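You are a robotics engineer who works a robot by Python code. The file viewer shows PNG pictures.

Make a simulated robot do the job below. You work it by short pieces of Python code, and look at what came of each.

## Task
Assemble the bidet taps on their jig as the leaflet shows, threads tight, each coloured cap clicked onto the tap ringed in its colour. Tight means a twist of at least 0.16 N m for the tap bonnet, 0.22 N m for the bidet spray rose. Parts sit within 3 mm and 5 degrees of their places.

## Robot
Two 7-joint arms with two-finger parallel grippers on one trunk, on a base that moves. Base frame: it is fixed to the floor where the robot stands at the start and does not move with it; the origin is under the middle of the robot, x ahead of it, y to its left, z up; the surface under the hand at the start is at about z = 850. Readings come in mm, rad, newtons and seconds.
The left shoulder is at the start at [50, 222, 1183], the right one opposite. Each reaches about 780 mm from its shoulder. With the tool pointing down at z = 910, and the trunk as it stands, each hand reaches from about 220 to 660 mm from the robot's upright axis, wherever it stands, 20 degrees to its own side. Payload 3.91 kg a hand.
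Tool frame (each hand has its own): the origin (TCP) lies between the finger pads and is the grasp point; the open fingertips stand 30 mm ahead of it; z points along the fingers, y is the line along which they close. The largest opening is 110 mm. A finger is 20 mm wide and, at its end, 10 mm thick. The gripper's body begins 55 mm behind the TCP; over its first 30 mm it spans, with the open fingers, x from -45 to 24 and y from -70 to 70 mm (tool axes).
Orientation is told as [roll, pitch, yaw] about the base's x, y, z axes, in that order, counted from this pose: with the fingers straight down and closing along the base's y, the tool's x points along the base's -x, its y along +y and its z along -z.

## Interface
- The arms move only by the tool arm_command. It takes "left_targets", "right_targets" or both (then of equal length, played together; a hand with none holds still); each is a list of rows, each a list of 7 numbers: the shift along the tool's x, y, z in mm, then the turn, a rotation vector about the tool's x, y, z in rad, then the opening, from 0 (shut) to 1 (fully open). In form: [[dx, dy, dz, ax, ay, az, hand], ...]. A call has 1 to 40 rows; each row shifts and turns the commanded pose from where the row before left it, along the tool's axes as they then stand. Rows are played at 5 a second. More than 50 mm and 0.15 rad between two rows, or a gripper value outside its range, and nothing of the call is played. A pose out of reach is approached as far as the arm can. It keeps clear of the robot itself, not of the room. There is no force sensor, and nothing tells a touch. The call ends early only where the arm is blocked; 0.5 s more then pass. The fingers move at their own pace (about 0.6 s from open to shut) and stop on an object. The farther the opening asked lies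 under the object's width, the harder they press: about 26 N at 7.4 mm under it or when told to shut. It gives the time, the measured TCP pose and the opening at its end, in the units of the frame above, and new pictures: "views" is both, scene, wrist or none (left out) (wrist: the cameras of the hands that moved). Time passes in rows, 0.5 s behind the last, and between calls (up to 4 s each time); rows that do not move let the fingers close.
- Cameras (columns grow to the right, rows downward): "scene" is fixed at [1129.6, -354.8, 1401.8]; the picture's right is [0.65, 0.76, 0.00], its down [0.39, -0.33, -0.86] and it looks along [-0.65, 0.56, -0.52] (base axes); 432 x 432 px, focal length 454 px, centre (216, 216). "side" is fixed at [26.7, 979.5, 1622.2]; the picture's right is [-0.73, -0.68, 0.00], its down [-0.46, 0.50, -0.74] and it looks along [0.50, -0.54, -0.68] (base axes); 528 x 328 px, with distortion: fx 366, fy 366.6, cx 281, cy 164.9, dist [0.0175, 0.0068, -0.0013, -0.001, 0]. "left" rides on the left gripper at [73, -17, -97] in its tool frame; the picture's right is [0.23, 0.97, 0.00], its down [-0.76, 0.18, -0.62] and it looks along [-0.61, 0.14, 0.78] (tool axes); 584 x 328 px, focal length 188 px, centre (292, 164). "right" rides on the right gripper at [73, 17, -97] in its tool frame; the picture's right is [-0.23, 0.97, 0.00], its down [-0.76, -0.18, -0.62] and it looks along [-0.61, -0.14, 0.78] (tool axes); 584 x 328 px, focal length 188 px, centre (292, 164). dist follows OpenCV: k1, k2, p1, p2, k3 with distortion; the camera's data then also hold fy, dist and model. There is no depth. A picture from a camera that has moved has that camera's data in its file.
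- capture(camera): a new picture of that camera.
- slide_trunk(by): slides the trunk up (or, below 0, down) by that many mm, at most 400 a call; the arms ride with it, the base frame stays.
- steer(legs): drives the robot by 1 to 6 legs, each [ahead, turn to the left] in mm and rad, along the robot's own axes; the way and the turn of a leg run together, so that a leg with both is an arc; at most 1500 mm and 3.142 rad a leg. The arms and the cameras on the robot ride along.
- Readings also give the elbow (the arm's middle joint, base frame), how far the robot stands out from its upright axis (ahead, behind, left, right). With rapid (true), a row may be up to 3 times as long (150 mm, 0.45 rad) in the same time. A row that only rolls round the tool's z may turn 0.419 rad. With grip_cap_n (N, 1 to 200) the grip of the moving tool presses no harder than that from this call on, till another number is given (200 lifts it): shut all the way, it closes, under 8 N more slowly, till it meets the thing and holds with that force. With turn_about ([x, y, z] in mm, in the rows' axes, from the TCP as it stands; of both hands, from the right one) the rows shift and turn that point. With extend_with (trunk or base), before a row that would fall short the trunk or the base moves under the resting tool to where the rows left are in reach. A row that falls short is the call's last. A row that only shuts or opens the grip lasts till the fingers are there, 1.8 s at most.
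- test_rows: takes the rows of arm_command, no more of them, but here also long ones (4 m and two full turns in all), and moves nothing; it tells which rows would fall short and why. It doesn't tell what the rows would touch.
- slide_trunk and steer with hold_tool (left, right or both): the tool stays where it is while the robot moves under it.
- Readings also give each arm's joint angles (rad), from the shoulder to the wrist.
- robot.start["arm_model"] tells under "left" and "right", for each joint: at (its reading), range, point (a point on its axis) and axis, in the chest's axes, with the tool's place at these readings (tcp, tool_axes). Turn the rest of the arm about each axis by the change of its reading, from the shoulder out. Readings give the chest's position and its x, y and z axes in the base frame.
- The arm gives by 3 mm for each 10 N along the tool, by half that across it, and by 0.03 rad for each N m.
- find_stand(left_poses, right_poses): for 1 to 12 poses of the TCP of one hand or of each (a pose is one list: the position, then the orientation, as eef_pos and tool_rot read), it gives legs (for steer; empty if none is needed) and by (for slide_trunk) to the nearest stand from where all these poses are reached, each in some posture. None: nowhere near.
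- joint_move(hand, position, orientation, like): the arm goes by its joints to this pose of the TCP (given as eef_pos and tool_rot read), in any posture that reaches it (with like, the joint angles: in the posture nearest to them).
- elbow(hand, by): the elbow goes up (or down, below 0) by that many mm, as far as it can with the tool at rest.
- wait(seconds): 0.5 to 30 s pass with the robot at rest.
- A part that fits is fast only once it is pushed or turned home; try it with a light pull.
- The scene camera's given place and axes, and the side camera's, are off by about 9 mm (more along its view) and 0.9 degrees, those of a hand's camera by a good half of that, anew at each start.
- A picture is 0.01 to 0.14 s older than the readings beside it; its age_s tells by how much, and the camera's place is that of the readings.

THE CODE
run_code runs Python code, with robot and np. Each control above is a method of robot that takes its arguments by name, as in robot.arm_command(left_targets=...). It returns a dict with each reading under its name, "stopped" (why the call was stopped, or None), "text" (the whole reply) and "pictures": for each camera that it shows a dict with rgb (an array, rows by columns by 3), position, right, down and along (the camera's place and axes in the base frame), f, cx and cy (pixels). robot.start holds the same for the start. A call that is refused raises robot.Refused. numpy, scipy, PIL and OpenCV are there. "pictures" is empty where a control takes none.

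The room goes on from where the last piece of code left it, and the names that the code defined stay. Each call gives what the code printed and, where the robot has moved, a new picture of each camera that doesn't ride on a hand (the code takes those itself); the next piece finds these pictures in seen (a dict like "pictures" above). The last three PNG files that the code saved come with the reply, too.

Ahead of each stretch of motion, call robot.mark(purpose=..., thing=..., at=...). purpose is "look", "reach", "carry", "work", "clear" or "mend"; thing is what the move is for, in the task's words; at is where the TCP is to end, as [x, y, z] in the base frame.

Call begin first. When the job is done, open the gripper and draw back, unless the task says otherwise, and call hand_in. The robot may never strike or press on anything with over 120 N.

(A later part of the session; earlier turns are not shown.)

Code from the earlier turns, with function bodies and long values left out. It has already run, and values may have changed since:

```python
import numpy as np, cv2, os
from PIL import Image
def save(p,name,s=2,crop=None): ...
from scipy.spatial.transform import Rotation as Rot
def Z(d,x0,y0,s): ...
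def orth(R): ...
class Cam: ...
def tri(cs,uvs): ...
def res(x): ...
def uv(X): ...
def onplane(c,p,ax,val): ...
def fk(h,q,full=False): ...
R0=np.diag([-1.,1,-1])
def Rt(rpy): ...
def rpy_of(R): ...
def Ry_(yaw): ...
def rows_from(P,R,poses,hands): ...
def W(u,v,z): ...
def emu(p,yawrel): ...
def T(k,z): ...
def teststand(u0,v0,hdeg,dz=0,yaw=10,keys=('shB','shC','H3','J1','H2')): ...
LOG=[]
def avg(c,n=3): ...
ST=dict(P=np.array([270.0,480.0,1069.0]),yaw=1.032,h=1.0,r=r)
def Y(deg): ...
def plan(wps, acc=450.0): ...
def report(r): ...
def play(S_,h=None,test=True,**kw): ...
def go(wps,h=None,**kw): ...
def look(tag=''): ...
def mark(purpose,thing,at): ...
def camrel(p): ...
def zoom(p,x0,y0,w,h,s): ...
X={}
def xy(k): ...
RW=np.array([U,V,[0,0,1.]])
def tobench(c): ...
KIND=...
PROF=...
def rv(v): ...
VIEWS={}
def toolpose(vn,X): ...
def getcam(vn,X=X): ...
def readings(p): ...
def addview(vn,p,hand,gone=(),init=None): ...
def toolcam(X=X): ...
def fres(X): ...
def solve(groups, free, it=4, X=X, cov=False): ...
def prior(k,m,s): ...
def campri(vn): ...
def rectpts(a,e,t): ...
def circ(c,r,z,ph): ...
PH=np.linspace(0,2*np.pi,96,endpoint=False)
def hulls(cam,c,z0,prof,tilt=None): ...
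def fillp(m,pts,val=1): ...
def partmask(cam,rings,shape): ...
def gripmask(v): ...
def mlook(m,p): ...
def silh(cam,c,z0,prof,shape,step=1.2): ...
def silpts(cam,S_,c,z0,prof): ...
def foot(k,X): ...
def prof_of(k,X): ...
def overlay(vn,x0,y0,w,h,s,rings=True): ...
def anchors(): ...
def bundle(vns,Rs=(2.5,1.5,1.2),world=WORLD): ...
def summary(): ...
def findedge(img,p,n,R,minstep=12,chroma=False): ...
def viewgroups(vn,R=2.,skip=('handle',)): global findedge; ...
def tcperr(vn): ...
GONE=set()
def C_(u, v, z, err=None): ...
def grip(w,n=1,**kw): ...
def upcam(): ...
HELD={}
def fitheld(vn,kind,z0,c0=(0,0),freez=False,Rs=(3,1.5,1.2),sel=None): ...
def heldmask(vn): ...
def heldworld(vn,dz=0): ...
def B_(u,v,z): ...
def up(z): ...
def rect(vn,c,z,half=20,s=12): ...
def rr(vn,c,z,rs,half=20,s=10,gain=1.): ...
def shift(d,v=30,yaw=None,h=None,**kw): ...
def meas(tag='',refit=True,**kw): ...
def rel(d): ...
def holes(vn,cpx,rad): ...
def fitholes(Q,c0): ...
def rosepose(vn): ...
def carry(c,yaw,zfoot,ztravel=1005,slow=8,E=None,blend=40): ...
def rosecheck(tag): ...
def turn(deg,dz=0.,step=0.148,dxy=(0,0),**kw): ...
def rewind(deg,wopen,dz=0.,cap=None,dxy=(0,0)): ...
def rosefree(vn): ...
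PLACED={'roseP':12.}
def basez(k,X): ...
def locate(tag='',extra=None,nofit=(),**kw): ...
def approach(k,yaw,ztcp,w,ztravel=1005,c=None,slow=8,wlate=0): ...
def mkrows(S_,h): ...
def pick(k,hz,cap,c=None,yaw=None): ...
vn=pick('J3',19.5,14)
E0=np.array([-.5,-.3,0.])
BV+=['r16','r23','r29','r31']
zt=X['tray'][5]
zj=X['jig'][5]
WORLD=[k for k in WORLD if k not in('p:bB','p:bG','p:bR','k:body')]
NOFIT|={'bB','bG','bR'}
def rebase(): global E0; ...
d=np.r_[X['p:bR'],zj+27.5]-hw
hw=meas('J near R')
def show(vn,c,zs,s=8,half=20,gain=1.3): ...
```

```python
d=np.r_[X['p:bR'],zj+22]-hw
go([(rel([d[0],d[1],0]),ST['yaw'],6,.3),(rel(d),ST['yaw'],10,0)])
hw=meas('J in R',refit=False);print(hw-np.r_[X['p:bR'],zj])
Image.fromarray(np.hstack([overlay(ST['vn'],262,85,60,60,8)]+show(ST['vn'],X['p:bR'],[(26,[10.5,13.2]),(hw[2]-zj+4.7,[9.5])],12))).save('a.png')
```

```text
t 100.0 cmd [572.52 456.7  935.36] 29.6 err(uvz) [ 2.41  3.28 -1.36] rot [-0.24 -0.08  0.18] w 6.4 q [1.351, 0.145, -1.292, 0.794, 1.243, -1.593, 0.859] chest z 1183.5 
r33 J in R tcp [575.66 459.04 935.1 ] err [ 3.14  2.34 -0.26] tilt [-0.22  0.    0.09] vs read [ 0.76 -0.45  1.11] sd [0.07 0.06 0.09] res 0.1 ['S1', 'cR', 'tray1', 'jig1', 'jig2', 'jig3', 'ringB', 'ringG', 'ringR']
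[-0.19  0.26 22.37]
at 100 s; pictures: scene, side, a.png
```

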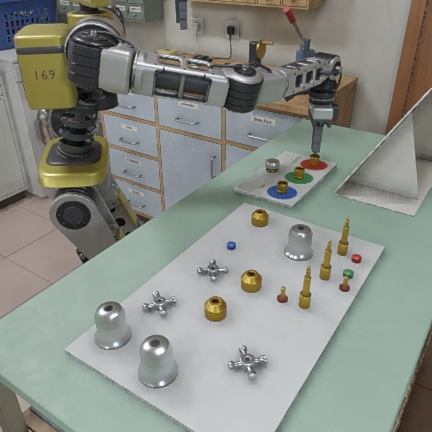

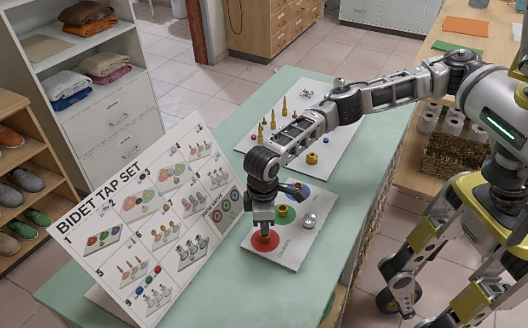

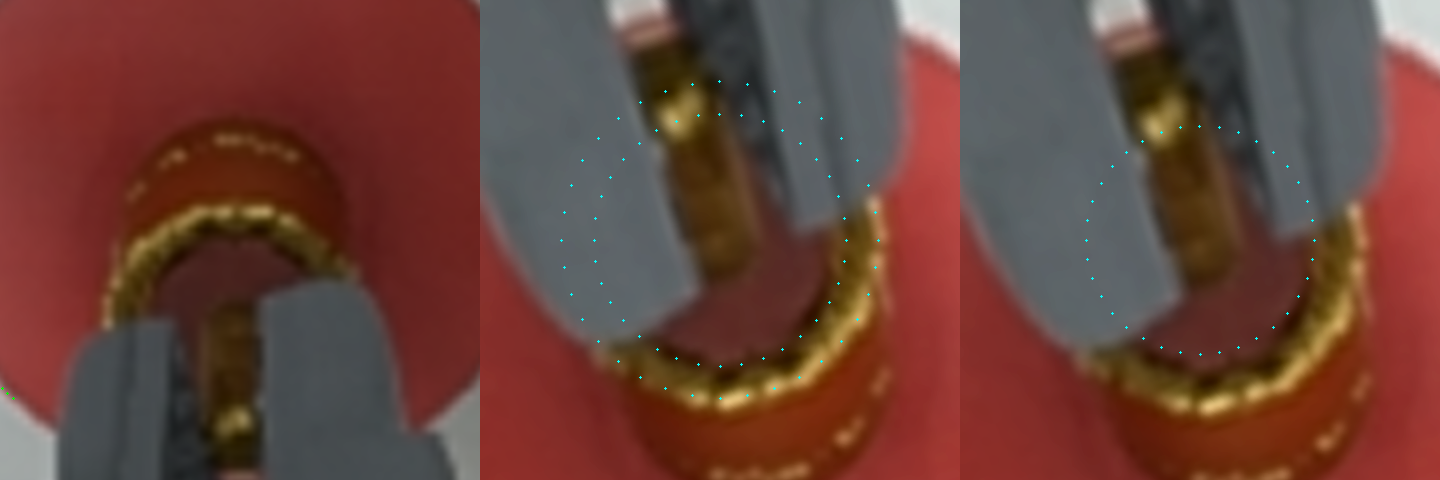

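```python
shift(np.r_[X['p:bR'],zj+7.9]-hw,25)
hw=meas('J seat R',refit=False);print(hw-np.r_[X['p:bR'],zj]);i1=zoom(LOG[-1],262,85,60,70,6)
mark('clear','jumper valve',B_(*X['p:bR'],zj+57))
grip(22);vn=locate('J free R');i2=zoom(LOG[-1],262,85,60,70,6)
rebase()
mark('reach','jumper valve',B_(*X['p:J2'],zt+50))
approach('J2',15,zt+30+30,22)
vn=locate('J2 hover');print(X['c:'+vn][:2]-X['p:J2'])
Image.fromarray(np.hstack([i1,i2,zoom(LOG[-1],250,85,84,70,6)])).save('a.png')
```

```text
t 101.0 cmd [572.71 456.44 920.89] 29.6 err(uvz) [ 2.65  2.08 -0.89] rot [-0.16 -0.16  0.18] w 6.4 q [1.328, 0.143, -1.295, 0.784, 1.23, -1.567, 0.852] chest z 1183.5 
r34 J seat R tcp [575.91 458.07 920.68] err [ 3.2   1.63 -0.21] tilt [-0.19 -0.1   0.08] vs read [ 0.72 -0.7   0.55] sd [0.06 0.06 0.09] res 0.11 ['tray1', 'jig1', 'jig3', 'ringB', 'ringG', 'ringR']
[ 0.15 -0.68  7.95]
t 101.6 cmd [572.71 456.44 920.89] 29.6 err(uvz) [ 2.46  2.13 -0.89] rot [-0.16 -0.16  0.18] w 21.8 q [1.328, 0.143, -1.295, 0.784, 1.23, -1.567, 0.852] chest z 1183.5 
r35 J free R tcp [575.75 458.17 920.63] err [ 3.04  1.73 -0.26] tilt [-0.19 -0.12  0.1 ] vs read [ 0.65 -0.63  0.55] sd [0.06 0.06 0.09] res 0.11 ['tray1', 'jig1', 'jig3', 'ringB', 'ringG', 'ringR']
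t 106.2 cmd [749.56 -73.34 917.79] 15.0 err(uvz) [1.43 1.43 1.11] rot [-0.08 -0.31  0.38] w 21.8 q [0.965, 1.532, -1.199, 1.312, 1.606, -1.337, 0.265] chest z 1184.1 
r36 J2 hover tcp [751.82 -72.96 918.2 ] err [2.25 0.38 0.41] tilt [-0.17 -0.2   0.31] vs read [ 0.63 -0.81 -0.13] sd [0.03 0.03 0.04] res 0.12 ['boB', 'J2', 'boC', 'S3', 'S2', 'S1', 'tray1', 'tray2', 'tray3']
[2.25 0.38]
at 106 s; pictures: scene, side, a.png
```

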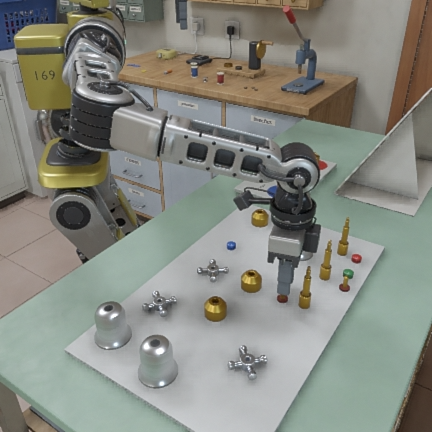

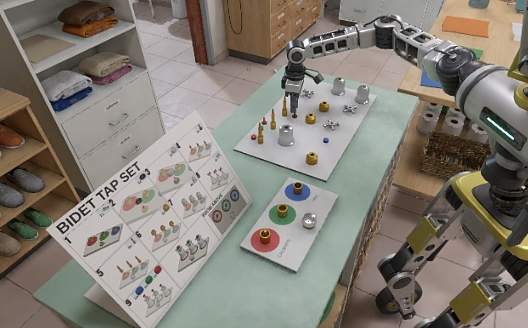

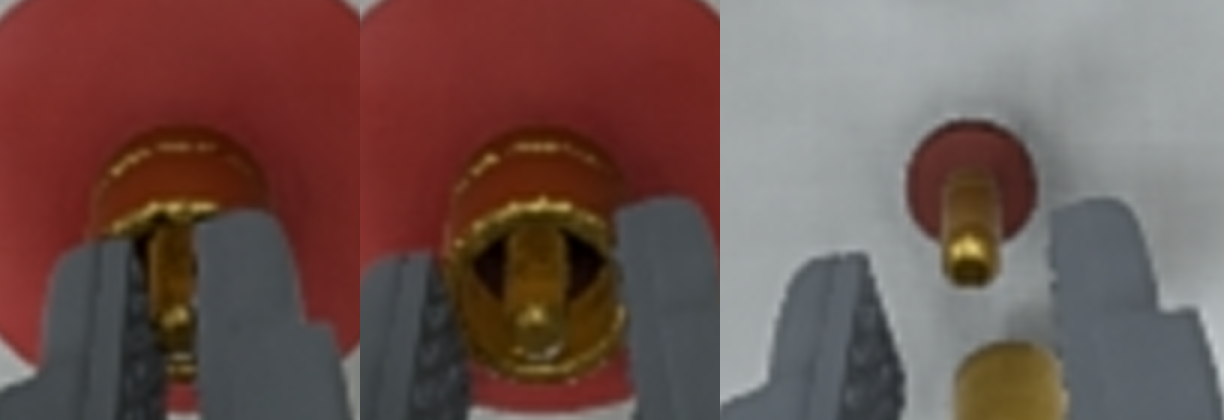

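```python
ST['yaw']+=np.radians(.17);rebase()
def centre_in(c,ztop,zin,tol=.75,gap=1.3,refit=True,tag=''):
    # held part hovers a few mm above the mouth: centre it, then start it in
    hw=meas(tag+' over',refit=refit);print('OFF',hw-np.r_[c,zj])
    for i in range(2):
        if np.hypot(*(hw[:2]-c))<tol and (i>0 or hw[2]<zj+ztop+gap+1): break
        d=np.r_[c,zj+ztop+gap]-hw
        go([(rel([d[0],d[1],d[2]*.4]),ST['yaw'],12,.5),(rel(d),ST['yaw'],6,0)])
        hw=meas(tag+' near',refit=refit);print('OFF',hw-np.r_[c,zj])
        if np.hypot(*(hw[:2]-c))<1.2: break
    if np.hypot(*(hw[:2]-c))>1.3: raise RuntimeError('not centred')
    d=np.r_[c,zj+zin]-hw
    go([(rel([d[0],d[1],0]),ST['yaw'],6,.3),(rel(d),ST['yaw'],12,0)])
    hw=meas(tag+' in',refit=False);print('OFF',hw-np.r_[c,zj]);return hw
import io,contextlib
class Quiet:
    def __enter__(s): s.b=io.StringIO();s.c=contextlib.redirect_stdout(s.b);s.c.__enter__()
    def __exit__(s,*a):
        s.c.__exit__(*a)
        for l in s.b.getvalue().splitlines():
            if l[:2]=='t ': print(l.split(' q ')[0]+(' STOP'+l.split('STOP')[1] if 'STOP' in l else ''))
            elif l[0]=='r' and l[1].isdigit(): print(l.split(' sd ')[0],'res'+l.split(' res')[1][:5])
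            elif l[:4]=='held': print(l.split(' sd ')[0],'n'+l.split(' n')[-1])
            else: print(l)
def do_jumper(k,t,name):
    vn=pick(k,19.3,14);fitheld(vn,'jumper',HELD['z'])
    c=X['p:b'+t];mark('carry','jumper valve into the %s tap'%name,B_(*c,zj+57))
    carry(c,30,zj+31,ztravel=1008)
    hw=centre_in(c,26,22,tag='J')
    ims=[zoom(LOG[-1],262,85,60,70,6)]
    if hw[2]-zj<23:
        shift(np.r_[c,zj+7.9]-hw,25)
        hw=meas('J seat',refit=False);print('OFF',hw-np.r_[c,zj]);ims.append(zoom(LOG[-1],262,85,60,70,6))
        if hw[2]-zj<9.2:
            mark('clear','jumper valve',B_(*c,zj+57));grip(22);locate('J free');ims.append(zoom(LOG[-1],262,85,60,70,6));rebase()
    Image.fromarray(np.hstack(ims)).save('a.png')
with Quiet(): do_jumper('J2','G','green')
```

```text
t 107.3 cmd [749.56 -73.34 907.09] 15.2 err(uvz) [-0.36 -0.15 -1.89] rot [-0.08 -0.31  0.27] w 21.8
t 108.2 cmd [749.56 -73.34 907.09] 15.2 err(uvz) [-0.33 -0.06 -2.19] rot [-0.14 -0.22  0.27] w 7.1
r37 J2 gripped tcp [750.06 -73.38 906.4 ] err [ 0.5  -0.04 -0.69] tilt [-0.19 -0.21  0.16] vs read [ 0.27 -0.05  0.68] res 0.13
held jumper [-0.5   0.09] [-48.61] n 38 res 0.07
t 112.3 cmd [576.78 363.59 943.43] 30.0 err(uvz) [-2.63 -0.73  0.37] rot [ 0.16 -0.16  0.22] w 7.2
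r38 J over tcp [575.25 363.2  944.48] err [-1.53 -0.39  1.05] tilt [ 0.05 -0.02  0.17] vs read [0.97 0.47 0.34] res 0.12
held jumper [-0.75  0.08] [-48.61] n 37 res 0.13
OFF [-1.73 -0.49 32.05]
t 113.3 cmd [578.51 364.08 938.67] 30.0 err(uvz) [-1.47 -0.15 -0.27] rot [ 0.16 -0.16  0.22] w 7.2
r39 J near tcp [577.48 363.51 939.07] err [-1.03 -0.57  0.39] tilt [ 0.05 -0.03  0.19] vs read [0.44 0.71 0.61] res 0.12
held jumper [-0.87  0.5 ] [-48.61] n 15 res 0.17
OFF [ 0.19  0.12 26.64]
t 114.2 cmd [578.31 363.96 934.03] 30.0 err(uvz) [-1.46 -0.7  -0.73] rot [ 0.16 -0.16  0.22] w 7.2
r40 J in tcp [577.81 363.46 933.94] err [-0.51 -0.5  -0.09] tilt [ 0.1  -0.02  0.17] vs read [0.52 0.24 0.33] res 0.11
OFF [ 0.51  0.12 21.52]
t 115.1 cmd [577.8  363.84 920.42] 30.0 err(uvz) [-1.4  -0.35 -0.82] rot [ 0.08 -0.08  0.22] w 7.2
r41 J seat tcp [577.55 363.21 920.66] err [-0.25 -0.63  0.24] tilt [ 0.05 -0.02  0.19] vs read [ 0.9   0.55 -0.05] res 0.13
OFF [ 0.26 -0.17  8.23]
t 115.7 cmd [577.8  363.84 920.42] 30.0 err(uvz) [-1.4  -0.35 -0.82] rot [ 0.16 -0.16  0.22] w 22.1
r42 J free tcp [577.47 363.2  920.68] err [-0.33 -0.64  0.26] tilt [ 0.07 -0.06  0.2 ] vs read [ 0.62  0.79 -0.  ] res 0.13
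at 116 s; pictures: scene, side, a.png
```

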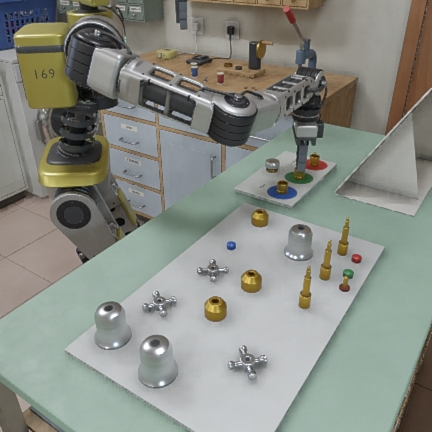

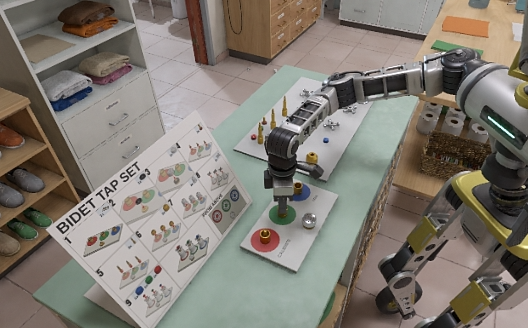

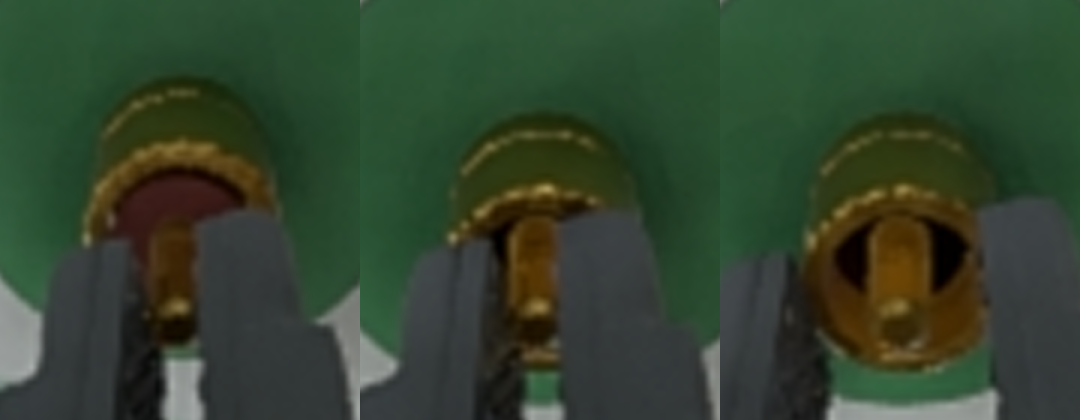

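```python
ST['yaw']+=np.radians(.12)
with Quiet():
    mark('reach','jumper valve',B_(*X['p:J1'],zt+50))
    approach('J1',22,zt+30+30,22,ztravel=1008)
    vn=locate('J1 hover');print(X['c:'+vn][:2]-X['p:J1'])
    Image.fromarray(overlay(vn,100,0,400,210,2)).save('b.png')
    assert np.hypot(*(X['c:'+vn][:2]-X['p:J1']))<4
    rebase();do_jumper('J1','B','blue')
```

```text
t 119.8 cmd [828.35  13.41 917.79] 22.0 err(uvz) [ 1.18 -0.84 -0.09] rot [-0.28  0.08  0.14] w 22.1
r43 J1 hover tcp [828.84  12.49 917.3 ] err [ 0.49 -0.92 -0.48] tilt [-0.2   0.15  0.18] vs read [ 0.29 -0.09 -0.26] res 0.13
[ 0.49 -0.92]
t 120.6 cmd [828.35  13.41 907.09] 22.0 err(uvz) [-1.03  2.06 -0.49] rot [-0.28  0.08  0.14] w 22.1
t 121.6 cmd [828.35  13.41 907.09] 22.0 err(uvz) [-0.91  2.12 -0.99] rot [ 0.1  -0.14 -0.32] w 6.9
r44 J1 gripped tcp [828.11  15.21 907.06] err [-0.25  1.8  -0.03] tilt [ 0.05 -0.2  -0.25] vs read [ 0.35 -0.9   0.36] res 0.13
held jumper [-0.58  0.18] [-49.27] n 37 res 0.07
t 125.3 cmd [576.62 268.67 944.09] 30.0 err(uvz) [-0.53  0.88  2.11] rot [ 0.04 -0.12  0.22] w 6.9
r45 J over tcp [576.77 269.51 946.53] err [0.15 0.83 2.44] tilt [-0.03 -0.07  0.17] vs read [0.56 1.35 0.33] res 0.12
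held jumper [-0.9   0.18] [-49.27] n 34 res 0.11
OFF [-0.07  0.65 33.44]
t 126.6 cmd [576.69 268.02 937.95] 30.0 err(uvz) [-1.32  1.21  0.65] rot [ 0.12 -0.04  0.22] w 6.8
r46 J near tcp [574.92 269.65 939.19] err [-1.77  1.63  1.24] tilt [ 0.03 -0.02  0.16] vs read [0.   0.98 0.15] res 0.13
held jumper [-1.76  0.85] [-49.27] n 36 res 0.26
OFF [-3.03  0.99 26.1 ]
t 127.5 cmd [579.73 267.04 939.15] 30.0 err(uvz) [-3.82  1.11  1.25] rot [ 0.12 -0.04  0.22] w 6.8
r47 J near tcp [577.65 268.89 939.73] err [-2.07  1.85  0.58] tilt [-0.02 -0.03  0.16] vs read [ 0.53  1.02 -0.27] res 0.13
held jumper [-1.87  1.47] [-49.27] n 21 res 0.27
OFF [-0.7   0.68 26.64]
t 128.3 cmd [580.43 266.36 934.51] 30.0 err(uvz) [-2.57  1.35  4.19] rot [ 0.32 -0.08  0.28] w 6.9
r48 J in tcp [578.7  268.3  939.14] err [-1.73  1.94  4.63] tilt [ 0.23 -0.13  0.19] vs read [0.28 0.24 0.54] res 0.13
OFF [ 0.43  0.3  26.05]
at 128 s; pictures: scene, side, b.png, a.png
```

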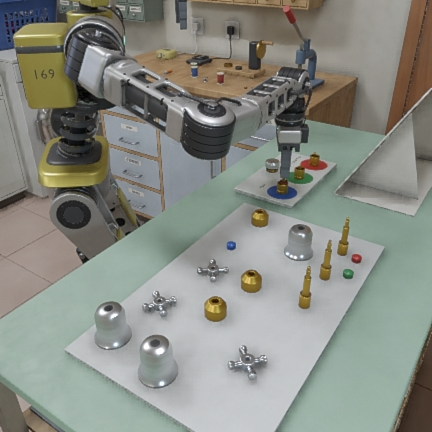

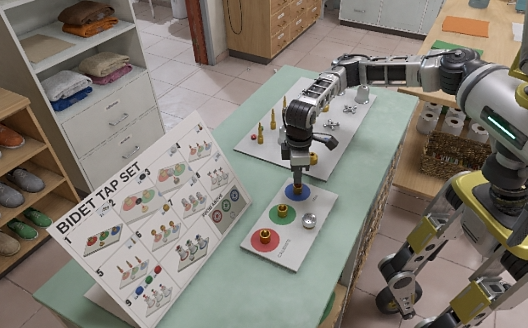

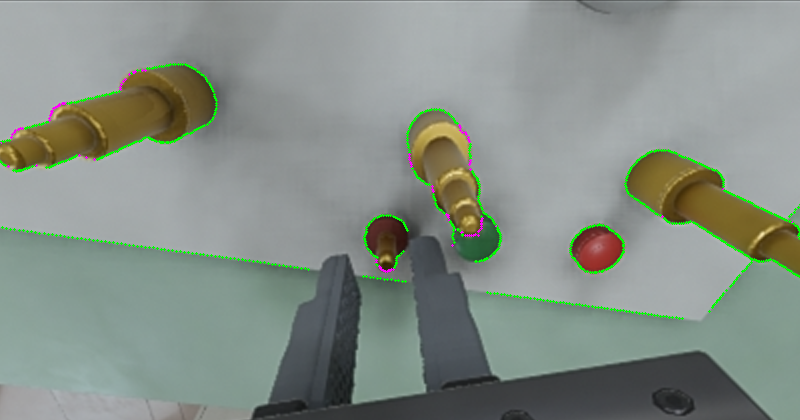

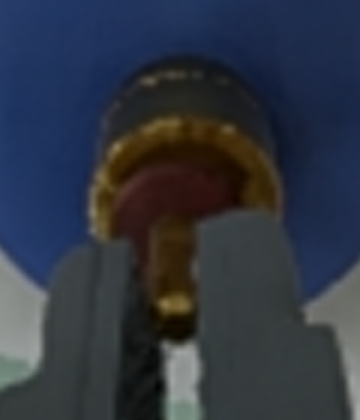

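```python
def fitred(vn,c0):
    v=VIEWS[vn];im=v['img'];red=np.clip((im[...,0]-im[...,1])/(im[...,0]+im[...,1]+10)-1.2*np.clip((im[...,1]-im[...,2])/(im[...,1]+im[...,2]+10),0,1),-.1,1)*400
    o=v['img'];v['img']=np.repeat(red[...,None],3,2)
    try: fitheld(vn,'jumper',HELD['z'],c0,Rs=(2,1.2),sel=lambda S_:S_[:,0]==0)
    finally: v['img']=o
    return red
for v_ in('r44','r45','r46','r47','r48'):
    red=fitred(v_,(-.6,.2));print(v_,heldworld(v_)-np.r_[X['p:bB'],zj])
Image.fromarray(np.hstack([np.clip(zoom(VIEWS[v_]['p'],268,100,46,50,7)*1.7,0,255).astype(np.uint8) for v_ in('r44','r45','r46','r47','r48')])).save('a.png')
```

```text
held jumper [-0.02  0.12] [-49.27] sd {'c': array([0.09, 0.12])} n 34 res 0.1
r44 [ 252.19 -253.18   -6.03]
held jumper [-0.64  0.22] [-49.27] sd {'c': array([0.09, 0.15])} n 32 res 0.15
r45 [ 0.14  0.81 33.44]
held jumper [-0.04 -0.11] [-49.27] sd {'c': array([0.09, 0.13])} n 33 res 0.13
r46 [-1.06  1.02 26.1 ]
held jumper [-0.32  0.04] [-49.27] sd {'c': array([0.09, 0.14])} n 34 res 0.19
r47 [ 1.35  0.22 26.64]
held jumper [-0.56 -0.48] [-49.27] sd {'c': array([0.09, 0.15])} n 32 res 0.09
r48 [ 2.54 -0.73 26.05]
at 128 s; pictures: a.png
```

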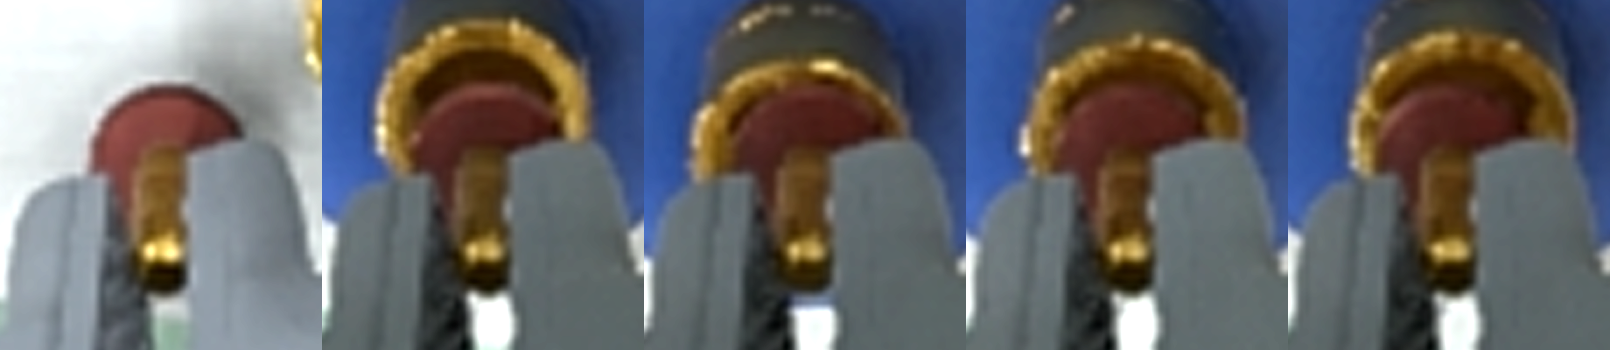

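```python
HELD['c']=np.array([-.5,.1]);c=X['p:bB']
hw=heldworld('r48');d=c-hw[:2]
with Quiet():
    mark('mend','jumper valve into the blue tap',B_(*c,zj+57))
    go([(rel([0,0,5]),ST['yaw'],20,1),(rel([d[0]*.9,d[1]*.9,5.3]),ST['yaw'],8,0)])
    hw=centre_in(c,26,22,tag='J',refit=False)
    ims=[zoom(LOG[-1],262,85,60,70,6)]
    if hw[2]-zj<23:
        mark('carry','jumper valve into the blue tap',B_(*c,zj+57))
        shift(np.r_[c,zj+7.9]-hw,25)
        hw=meas('J seat',refit=False);print('OFF',hw-np.r_[c,zj]);ims.append(zoom(LOG[-1],262,85,60,70,6))
        if hw[2]-zj<9.2:
            mark('clear','jumper valve',B_(*c,zj+57));grip(22);locate('J free');ims.append(zoom(LOG[-1],262,85,60,70,6));rebase()
    Image.fromarray(np.hstack(ims)).save('a.png')
```

```text
t 129.2 cmd [578.35 266.54 939.81] 30.0 err(uvz) [-0.96  2.13 -0.51] rot [ 0.12 -0.12  0.22] w 6.8
r49 J over tcp [577.86 267.85 940.16] err [-0.5   1.31  0.35] tilt [ 0.01 -0.03  0.17] vs read [ 0.54 -0.14  0.63] res 0.12
OFF [ 1.38 -0.84 27.07]
t 129.6 cmd [576.97 267.38 940.04] 30.0 err(uvz) [-0.83  0.49 -0.44] rot [ 0.12 -0.12  0.22] w 6.8
r50 J near tcp [576.66 268.26 940.32] err [-0.31  0.88  0.28] tilt [ 0.01 -0.07  0.16] vs read [ 0.35 -0.25  0.72] res 0.13
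OFF [ 0.21 -0.43 27.23]
t 130.6 cmd [576.76 267.81 934.81] 30.0 err(uvz) [-0.92  1.6  -1.91] rot [ 0.12 -0.12  0.22] w 6.8
r51 J in tcp [575.88 268.91 934.8 ] err [-0.88  1.1  -0.01] tilt [-0.   -0.04  0.17] vs read [ 0.05 -0.09  1.09] res 0.14
OFF [-0.6   0.21 21.71]
t 131.7 cmd [577.36 267.6  921.  ] 30.0 err(uvz) [-1.35 -0.21  1.  ] rot [ 0.12 -0.12  0.22] w 6.8
r52 J seat tcp [576.49 268.23 921.2 ] err [-0.87  0.63  0.2 ] tilt [ 0.03 -0.04  0.18] vs read [0.49 0.22 0.24] res 0.14
OFF [ 0.01 -0.44  8.11]
t 132.6 cmd [577.36 267.6  921.  ] 30.0 err(uvz) [-1.41  0.33 -1.7 ] rot [ 0.12 -0.12  0.22] w 22.2
r53 J free tcp [576.42 268.25 920.58] err [-0.94  0.65 -0.42] tilt [ 0.01 -0.03  0.17] vs read [0.26 0.12 0.91] res 0.15
at 133 s; pictures: scene, side, a.png
```

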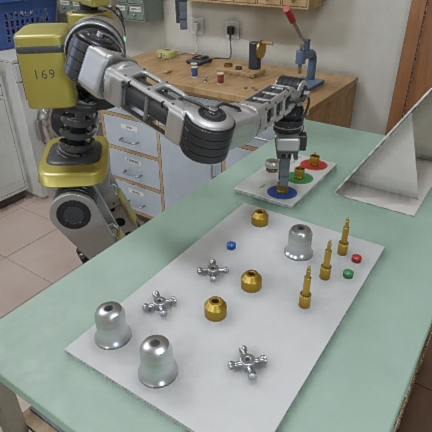

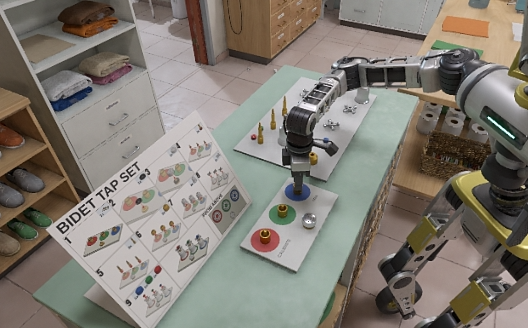

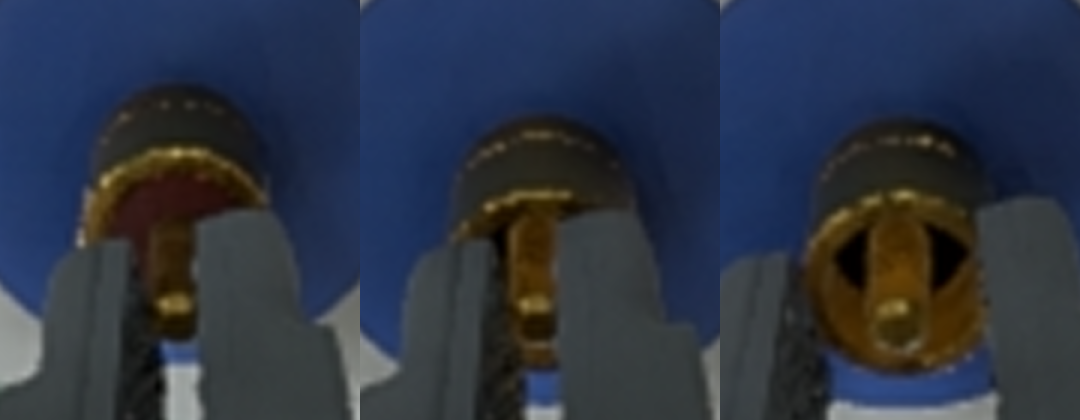

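```python
from scipy.ndimage import distance_transform_edt
_SDF={}
def sdf(kind):
    if kind not in _SDF:
        pr=PROF[kind][1](X['k:'+kind]);poly=np.array([(0,0)]+list(pr)+[(0,max(z for r,z in pr))])
        m=np.zeros((400,200),np.uint8);cv2.fillPoly(m,[np.round(np.c_[poly[:,0]*2,(poly[:,1]+40)*2]).astype(np.int32)],1)
        _SDF[kind]=distance_transform_edt(1-m)/2
    return _SDF[kind]
def boxpts(x0,x1,y0,y1,z0,z1,st=4):
    g=np.stack(np.meshgrid(*[np.linspace(a,b,max(2,int(abs(b-a)/st)+1)) for a,b in((x0,x1),(y0,y1),(z0,z1))],indexing='ij'),-1)
    k=np.zeros(g.shape[:3],bool);k[[0,-1]]=k[:,[0,-1]]=k[:,:,[0,-1]]=True;return g[k]
BODY=np.vstack([boxpts(-45,24,-70,70,-55,-60,6),boxpts(50,105,-8,45,-80,-85,8)])
def clearance(S_,w,held=False,ignore=()):
    ws=w if hasattr(w,'__len__') else [w]*len(S_)
    S_=np.vstack([np.r_[ST['P'],ST['yaw']],S_]);ws=np.r_[ws[0],ws];t=np.linspace(0,len(S_)-1,6*len(S_));out={}
    for ti in t:
        s=np.array([np.interp(ti,np.arange(len(S_)),S_[:,k]) for k in range(4)]);wi=np.interp(ti,np.arange(len(S_)),ws)
        pts=[BODY]+[boxpts(-10,10,sg*wi/2,sg*(wi/2+10),30,8) for sg in(-1,1)]+[boxpts(-10,10,sg*wi/2,sg*(wi/2+17),8,-55,5) for sg in(-1,1)]
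        if held: pts+=[circ(HELD['c'],r_,HELD['z']+z,PH[::4])@R0 for r_,z in PROF[HELD['kind']][1](X['k:'+HELD['kind']])]
        Pw=(np.vstack(pts)@Ry_(s[3]).T+s[:3])@RW.T
        for k in KIND:
            if k in GONE or k in ignore or np.hypot(*(X['p:'+k]-(RW@s[:3])[:2]))>170: continue
            r_=np.hypot(*(Pw[:,:2]-X['p:'+k]).T);z=Pw[:,2]-basez(k,X)
            d=sdf(KIND[k])[np.clip(((z+40)*2).astype(int),0,399),np.clip((r_*2).astype(int),0,199)].min()
            out[k]=min(out.get(k,99),d)
    return {k:round(float(v),1) for k,v in sorted(out.items(),key=lambda a:a[1]) if v<20}
def safe_play(S_,h,held=False,ignore=(),minc=3):
    hs=np.array(h if hasattr(h,'__len__') else [h]*len(S_))
    c=clearance(S_,[ST['r']['right_width']]*len(S_) if held else hs*110,held,ignore);print('clear',c)
    if c and min(c.values())<minc: raise RuntimeError('too close %s'%c)
    return play(S_,list(hs))
def approach(k,yaw,ztcp,w,ztravel=1005,c=None,slow=8,wlate=0,b1=40,b2=40,minc=3):
    t=C_(*(X['p:'+k] if c is None else c),ztcp,E0)
    S_=plan([(up(max(ztravel,ST['P'][2]+1)),ST['yaw'],200,b1),(np.r_[t[:2],ztravel],Y(yaw),230,max(1,min(b2,ztravel-ztcp-slow))),(t+[0,0,slow],Y(yaw),130,0),(t,Y(yaw),25,0)])
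    z0=ST['P'][2];i0=next((i for i,s in enumerate(S_) if s[2]>z0+wlate),0)+1
    return safe_play(S_,[ST['h'] if i<i0 and wlate else w/110 for i in range(len(S_))],minc=minc)
def carry(c,yaw,zfoot,ztravel=1005,slow=8,b1=40,b2=40,minc=3):
    o=(RW@Ry_(Y(yaw))@R0@np.r_[HELD['c'],HELD['z']]);t=C_(*(np.r_[c,zfoot]-o),E0)
    S_=plan([(up(ztravel),ST['yaw'],180,b1),(np.r_[t[:2],ztravel],Y(yaw),230,max(1,min(b2,ztravel-t[2]-slow))),(t+[0,0,slow],Y(yaw),120,0),(t,Y(yaw),22,0)])
    return safe_play(S_,ST['h'],held=True,minc=minc)
def placed(name,kind,c,z):
    KIND[name]=kind;X['p:'+name]=np.array(c,float).copy();PLACED[name]=z;NOFIT.add(name)
    for v_ in VIEWS.values(): v_['gone'].add(name)
for t in 'RGB': placed('J'+t,'jumper',X['p:b'+t],8.)
def pick(k,hz,cap,c=None,tol=1.0):
    tg=np.r_[X['p:'+k] if c is None else c,X['tray'][5]+30+hz];d=tg-X['c:'+ST['vn']][:3];y=ST['yaw']
    go([(rel(d+[0,0,min(6,-d[2]/2)]),y,60,0),(rel(d),y,20,0)])
    vn=locate(k+' down');d=tg-X['c:'+vn][:3];print('OFF',-d)
    if np.hypot(*d[:2])>tol or abs(d[2])>1.2: shift(d*.8,10)
    grip(0,grip_cap_n=cap);GONE.add(k)
    HELD.update(kind=KIND[k],z=-30-hz,c=np.zeros(2))
    vn=locate(k+' gripped',extra=heldmask);HELD['z']=X['tray'][5]-X['c:'+vn][2]
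    return vn
with Quiet():
    mark('reach','spindle',B_(*X['p:S1'],zt+63))
    approach('S1',20,zt+30+48,28,ztravel=1012,b2=30)
    vn=locate('S1 hover');print(X['c:'+vn][:2]-X['p:S1'])
    assert np.hypot(*(X['c:'+vn][:2]-X['p:S1']))<4
    rebase();vn=pick('S1',33,18)
    fitheld(vn,'spindle',HELD['z'],sel=lambda S_:S_[:,0]<=1);print(heldworld(vn),X['p:S1'])
Image.fromarray(np.hstack([overlay('r%d'%(len(LOG)-3),240,60,100,120,5),overlay(vn,240,60,100,120,5)])).save('a.png')
```

```text
clear {'bB': 0.7, 'S1': 8.0, 'JB': 9.5}
Traceback (most recent call last):
  File "code45", line 57, in <module>
    approach('S1',20,zt+30+48,28,ztravel=1012,b2=30)
    ~~~~~~~~^^^^^^^^^^^^^^^^^^^^^^^^^^^^^^^^^^^^^^^^
  File "code45", line 37, in approach
    return safe_play(S_,[ST['h'] if i<i0 and wlate else w/110 for i in range(len(S_))],minc=minc)
  File "code45", line 31, in safe_play
    if c and min(c.values())<minc: raise RuntimeError('too close %s'%c)
                                   ^^^^^^^^^^^^^^^^^^^^^^^^^^^^^^^^^^^^
RuntimeError: too close {'bB': 0.7, 'S1': 8.0, 'JB': 9.5}
at 133 s; pictures: none, as the robot has not moved
```

```python
def safe_play(S_,h,held=False,ignore=(),minc=3):
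    hs=np.array(h if hasattr(h,'__len__') else [h]*len(S_));w0=ST['r']['right_width']
    c=clearance(S_,[w0]*len(S_) if held else hs*110,held,ignore);c0=clearance(np.array([np.r_[ST['P'],ST['yaw']]]),[w0],held,ignore);print('clear',c)
    bad={k:v for k,v in c.items() if v<min(minc,c0.get(k,99)-.6)}
    if bad: raise RuntimeError('too close %s'%bad)
    return play(S_,list(hs))
with Quiet():
    mark('reach','spindle',B_(*X['p:S1'],zt+63))
    approach('S1',20,zt+30+48,28,ztravel=1012,b2=30)
    vn=locate('S1 hover');print(X['c:'+vn][:2]-X['p:S1'])
    assert np.hypot(*(X['c:'+vn][:2]-X['p:S1']))<4
    rebase();vn=pick('S1',33,18)
    fitheld(vn,'spindle',HELD['z'],sel=lambda S_:S_[:,0]<=1);print(heldworld(vn),X['p:S1'])
Image.fromarray(np.hstack([overlay('r%d'%(len(LOG)-3),240,60,100,130,5),overlay(vn,240,60,100,130,5)])).save('a.png')
```

```text
clear {'bB': 0.7, 'S1': 8.0, 'JB': 9.5}
t 136.1 cmd [785.97 114.5  935.79] 20.0 err(uvz) [-4.51  1.27  0.01] rot [ 0.23 -0.12  0.25] w 28.0
r54 S1 hover tcp [783.7  115.91 935.32] err [-2.27  1.41 -0.47] tilt [ 0.14 -0.09  0.15] vs read [ 1.05  0.79 -0.28] res 0.09
[-2.27  1.41]
t 137.1 cmd [785.97 114.5  920.79] 20.0 err(uvz) [ 1.66 -1.17  0.71] rot [ 0.23 -0.12  0.25] w 28.0
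r55 S1 down tcp [787.9  113.57 921.12] err [ 1.93 -0.93  0.33] tilt [ 0.13 -0.1   0.14] vs read [ 0.61  0.13 -0.36] res 0.09
OFF [ 1.93 -0.93  0.33]
t 137.5 cmd [784.43 115.25 920.52] 20.0 err(uvz) [ 1.59 -1.36  0.18] rot [ 0.23 -0.12  0.25] w 28.0
t 138.6 cmd [784.43 115.25 920.52] 20.0 err(uvz) [ 1.56 -1.46  0.18] rot [ 0.23 -0.12  0.25] w 11.4
r56 S1 gripped tcp [786.42 113.89 921.01] err [ 1.99 -1.36  0.49] tilt [ 0.19 -0.09  0.12] vs read [ 0.19  0.66 -0.13] res 0.08
held spindle [-0.32 -0.13] [-63.22] n 50 res 0.06
[786.27 113.88 857.79] [785.97 114.5 ]
at 139 s; pictures: scene, side, a.png
```

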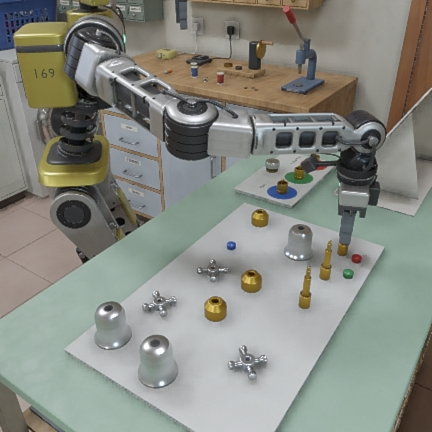

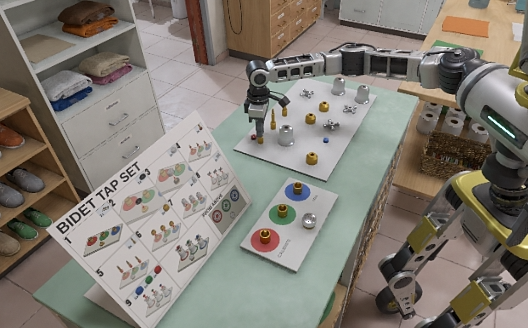

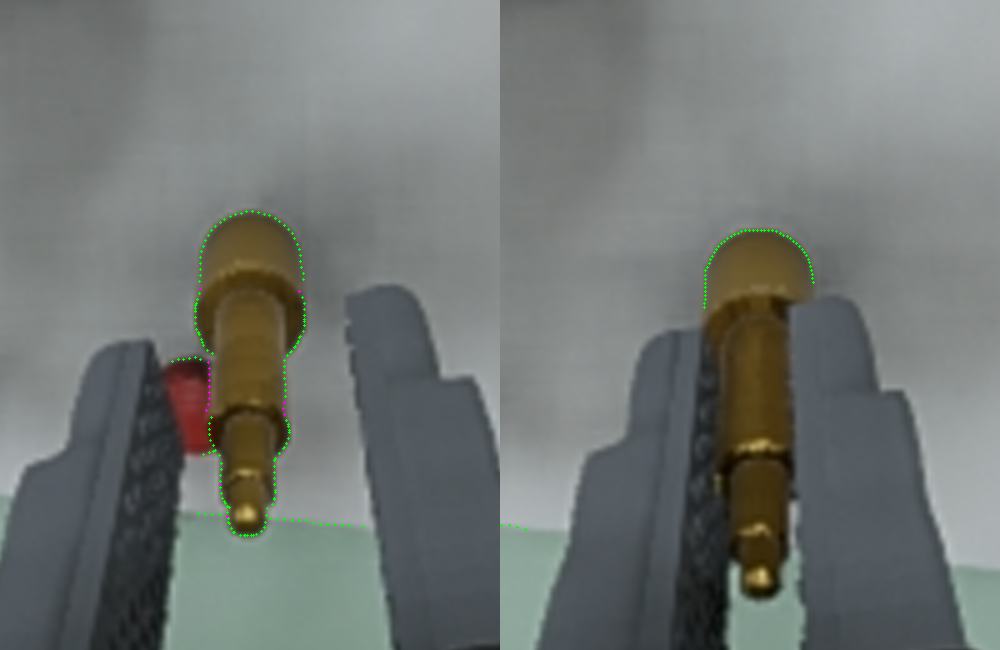

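```python
c=X['p:bR']
with Quiet():
    mark('carry','spindle into the red tap',B_(*c,zj+12.7+63))
    E0=np.array([1.,-.3,.3])
    carry(c,30,zj+40,ztravel=1008,b2=25)
    hw=meas('S over',refit=False);print('OFF',hw-np.r_[c,zj])
    ST['r']=robot.wait(seconds=1.0);report(ST['r'])
    hw=meas('S over',refit=False);print('OFF',hw-np.r_[c,zj])
    c0=HELD['c'].copy();fitheld(ST['vn'],'spindle',HELD['z'],c0,Rs=(1.5,1.2),sel=lambda S_:S_[:,0]<=1);HELD['c']=c0
Image.fromarray(np.hstack([overlay(ST['vn'],240,60,100,130,5),zoom(LOG[-1],100,130,230,100,3)[:650] if 0 else zoom(LOG[-1],150,140,130,130,5)])).save('a.png')
```

```text
clear {'JR': 7.4, 'bR': 13.5, 'cR': 15.5}
t 142.6 cmd [575.88 458.92 966.74] 30.0 err(uvz) [ 0.12  0.04 -1.54] rot [-0.24 -0.16  0.11] w 11.4
r57 S over tcp [576.97 458.15 965.68] err [ 1.09 -0.77 -1.07] tilt [-0.14 -0.07  0.1 ] vs read [ 1.03 -0.49  0.07] res 0.1 
OFF [ 0.17 -0.63 38.63]
t 143.6 cmd [575.88 458.92 966.74] 30.0 err(uvz) [ 0.22  0.02 -1.34] rot [-0.16 -0.08  0.11] w 11.4
r58 S over tcp [577.11 458.13 965.89] err [ 1.23 -0.79 -0.85] tilt [-0.14 -0.06  0.1 ] vs read [ 0.97 -0.26  0.17] res 0.11
OFF [ 0.3  -0.65 38.85]
held spindle [-0.91 -0.07] [-63.22] n 50 res 0.18
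at 144 s; pictures: scene, side, a.png
```

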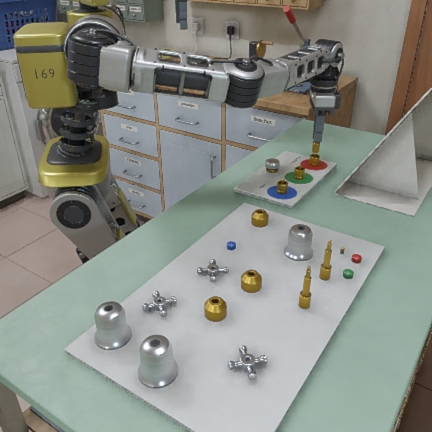

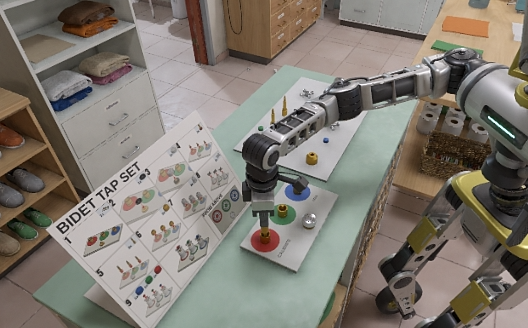

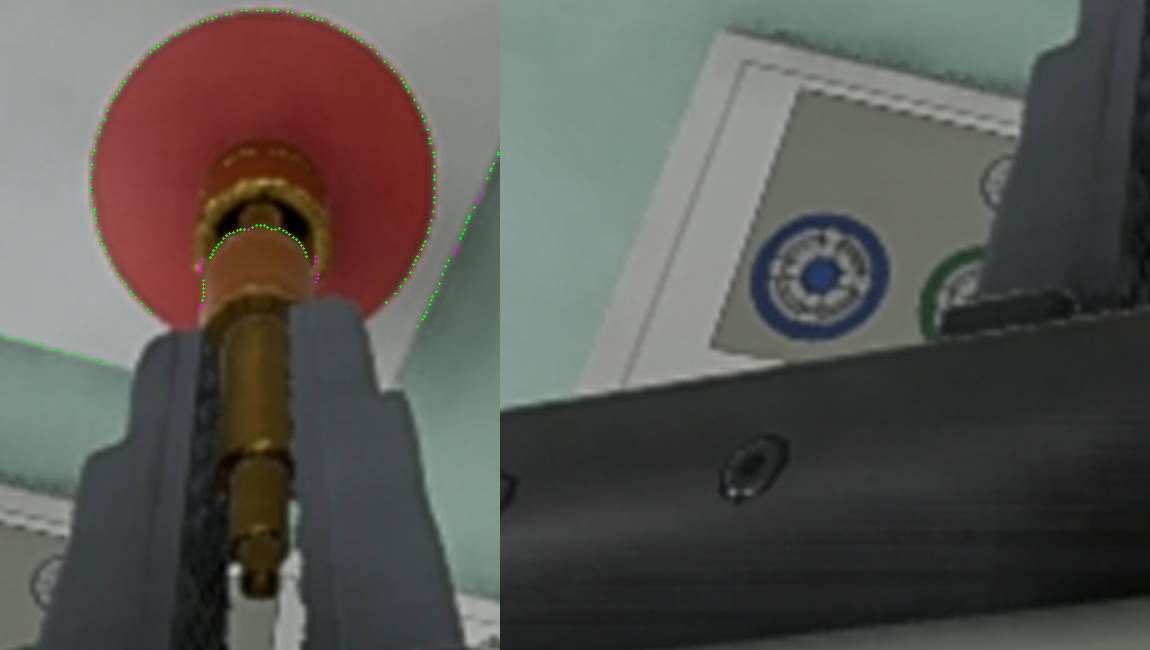

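```python
HELD['c']=np.array([-.45,-.1])
def down_to(c,z,v=14,tag='',gain=1.,ftol=None):
    hw=heldworld(ST['vn']);d=np.r_[c,zj+z]-hw;d[:2]*=gain
    if np.hypot(*d[:2])>.35: go([(rel([d[0],d[1],max(d[2]*.2,-1)]),ST['yaw'],8,.4),(rel(d),ST['yaw'],v,0)])
    else: shift(d,v)
    hw=meas(tag,refit=False);o=hw-np.r_[c,zj];print('OFF',o)
    if ftol is not None and o[2]>z+ftol: raise RuntimeError('did not go down')
    return o
with Quiet():
    o=down_to(c,35.8,10,'S near')
    assert np.hypot(*o[:2])<1.2
    o=down_to(c,30.5,12,'S on stem',ftol=1.5)
    o=down_to(c,22,14,'S in',ftol=1.5)
    o=down_to(c,12.2,16,'S seat')
Image.fromarray(np.hstack([zoom(LOG[-i],250,75,80,115,4) for i in(4,3,2,1)])).save('a.png')
```

```text
t 144.2 cmd [575.7  459.61 963.69] 30.0 err(uvz) [ 1.9   0.26 -0.29] rot [-0.16 -0.08  0.11] w 11.4
r59 S near tcp [578.   458.76 963.43] err [ 2.3  -0.85 -0.26] tilt [-0.16 -0.    0.12] vs read [ 0.65 -0.09  0.06] res 0.1 
OFF [ 1.   -0.07 36.39]
t 145.3 cmd [574.7  459.68 957.8 ] 30.0 err(uvz) [ 1.06 -1.59 -1.1 ] rot [-0.24 -0.16  0.11] w 11.4
r60 S on stem tcp [577.12 459.   957.97] err [ 2.42 -0.68  0.17] tilt [-0.18 -0.04  0.12] vs read [0.88 0.22 0.62] res 0.1 
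OFF [ 0.17  0.14 30.93]
t 146.4 cmd [574.54 459.54 948.87] 30.0 err(uvz) [ 1.88 -0.59  0.23] rot [-0.16 -0.08  0.11] w 11.4
r61 S in tcp [576.89 458.61 948.68] err [ 2.35 -0.93 -0.19] tilt [-0.13 -0.05  0.12] vs read [0.49 0.07 0.11] res 0.1 
OFF [-0.05 -0.19 21.63]
t 147.5 cmd [574.59 459.73 939.43] 30.0 err(uvz) [ 0.64 -1.28  0.77] rot [-0.24 -0.16  0.11] w 11.4
r62 S seat tcp [576.23 458.24 940.1 ] err [ 1.64 -1.49  0.67] tilt [-0.15 -0.08  0.12] vs read [ 0.46 -0.17  0.24] res 0.1 
OFF [-0.69 -0.58 13.06]
at 147 s; pictures: scene, side, a.png
```

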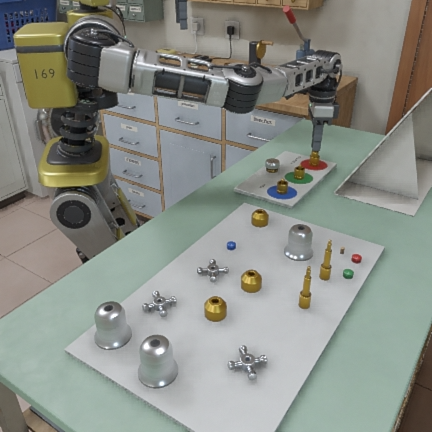

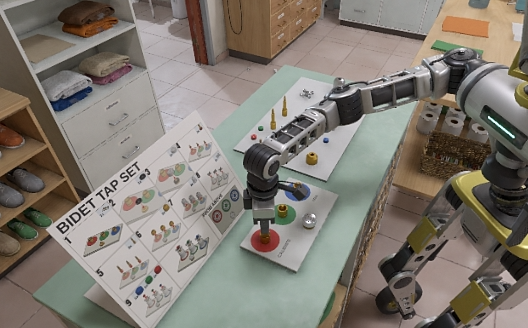

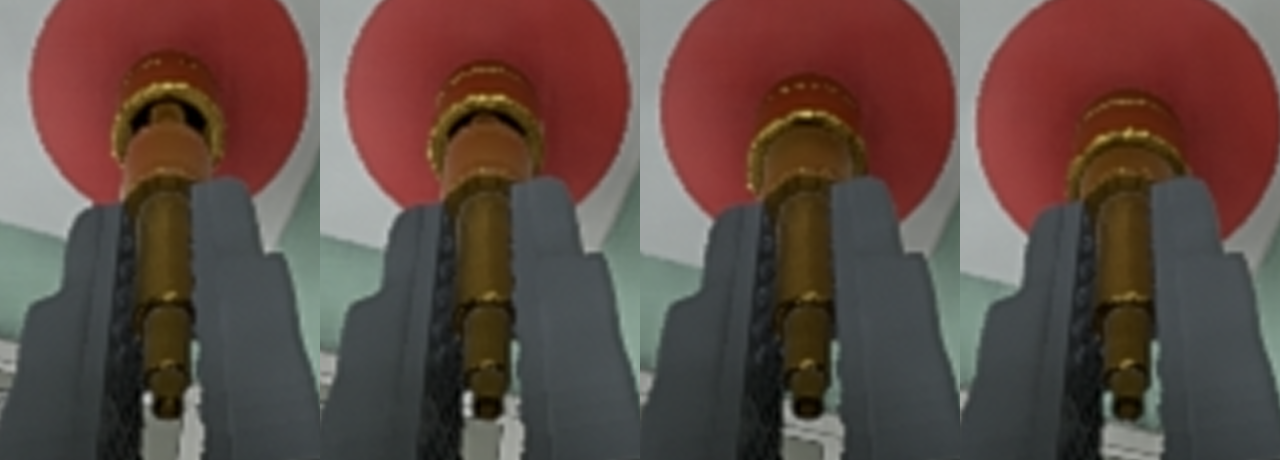

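```python
def seat_release(c,dz,w,thing,name,kind,maxmove=1.):
    h0=heldworld(ST['vn']);o=h0-np.r_[c,zj]
    shift([-o[0]*.7,-o[1]*.7,-dz],8)
    hw=meas('press',refit=False);print('OFF',hw-np.r_[c,zj])
    if h0[2]-hw[2]>maxmove: raise RuntimeError('still sinking')
    mark('clear',thing,RW.T@X['c:'+ST['vn']][:3]);grip(w)
    placed(name,kind,c,hw[2]-zj);locate('free');rebase()
with Quiet():
    seat_release(c,2.,27,'spindle','SR','spindle')
    i1=zoom(LOG[-1],250,75,80,115,4)
    mark('reach','spindle',B_(*X['p:S2'],zt+63))
    approach('S2',20,zt+30+48,28,ztravel=1020,b1=30,b2=30)
    vn=locate('S2 hover');print(X['c:'+vn][:2]-X['p:S2'])
Image.fromarray(np.hstack([i1,overlay(vn,200,60,280,115,4)])).save('a.png')
```

```text
t 148.0 cmd [575.07 460.14 937.43] 30.0 err(uvz) [ 0.32 -1.52  2.67] rot [-0.32 -0.08  0.11] w 11.4
r63 press tcp [576.43 458.43 940.03] err [ 1.35 -1.71  2.6 ] tilt [-0.23  0.04  0.13] vs read [ 0.43 -0.27  0.3 ] res 0.09
OFF [-0.62 -0.48 12.99]
t 148.7 cmd [575.07 460.14 937.43] 30.0 err(uvz) [ 2.69 -0.83  0.37] rot [-0.32 -0.08  0.17] w 27.7
r64 free tcp [576.6  458.58 937.43] err [ 1.53 -1.56 -0.01] tilt [-0.27  0.04  0.17] vs read [ 0.24 -0.16 -0.32] res 0.1 
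clear {'SR': 6.4, 'S2': 8.0, 'JR': 13.8, 'bR': 17.5}
t 153.1 cmd [786.4   24.51 935.79] 20.0 err(uvz) [-1.1  -0.39  0.91] rot [ 0.08 -0.01 -0.03] w 27.7
r65 S2 hover tcp [785.97  23.58 937.7 ] err [-0.43 -0.92  1.91] tilt [-0.01 -0.01 -0.08] vs read [ 0.7  -0.05  0.56] res 0.08
[-0.43 -0.92]
at 153 s; pictures: scene, side, a.png
```

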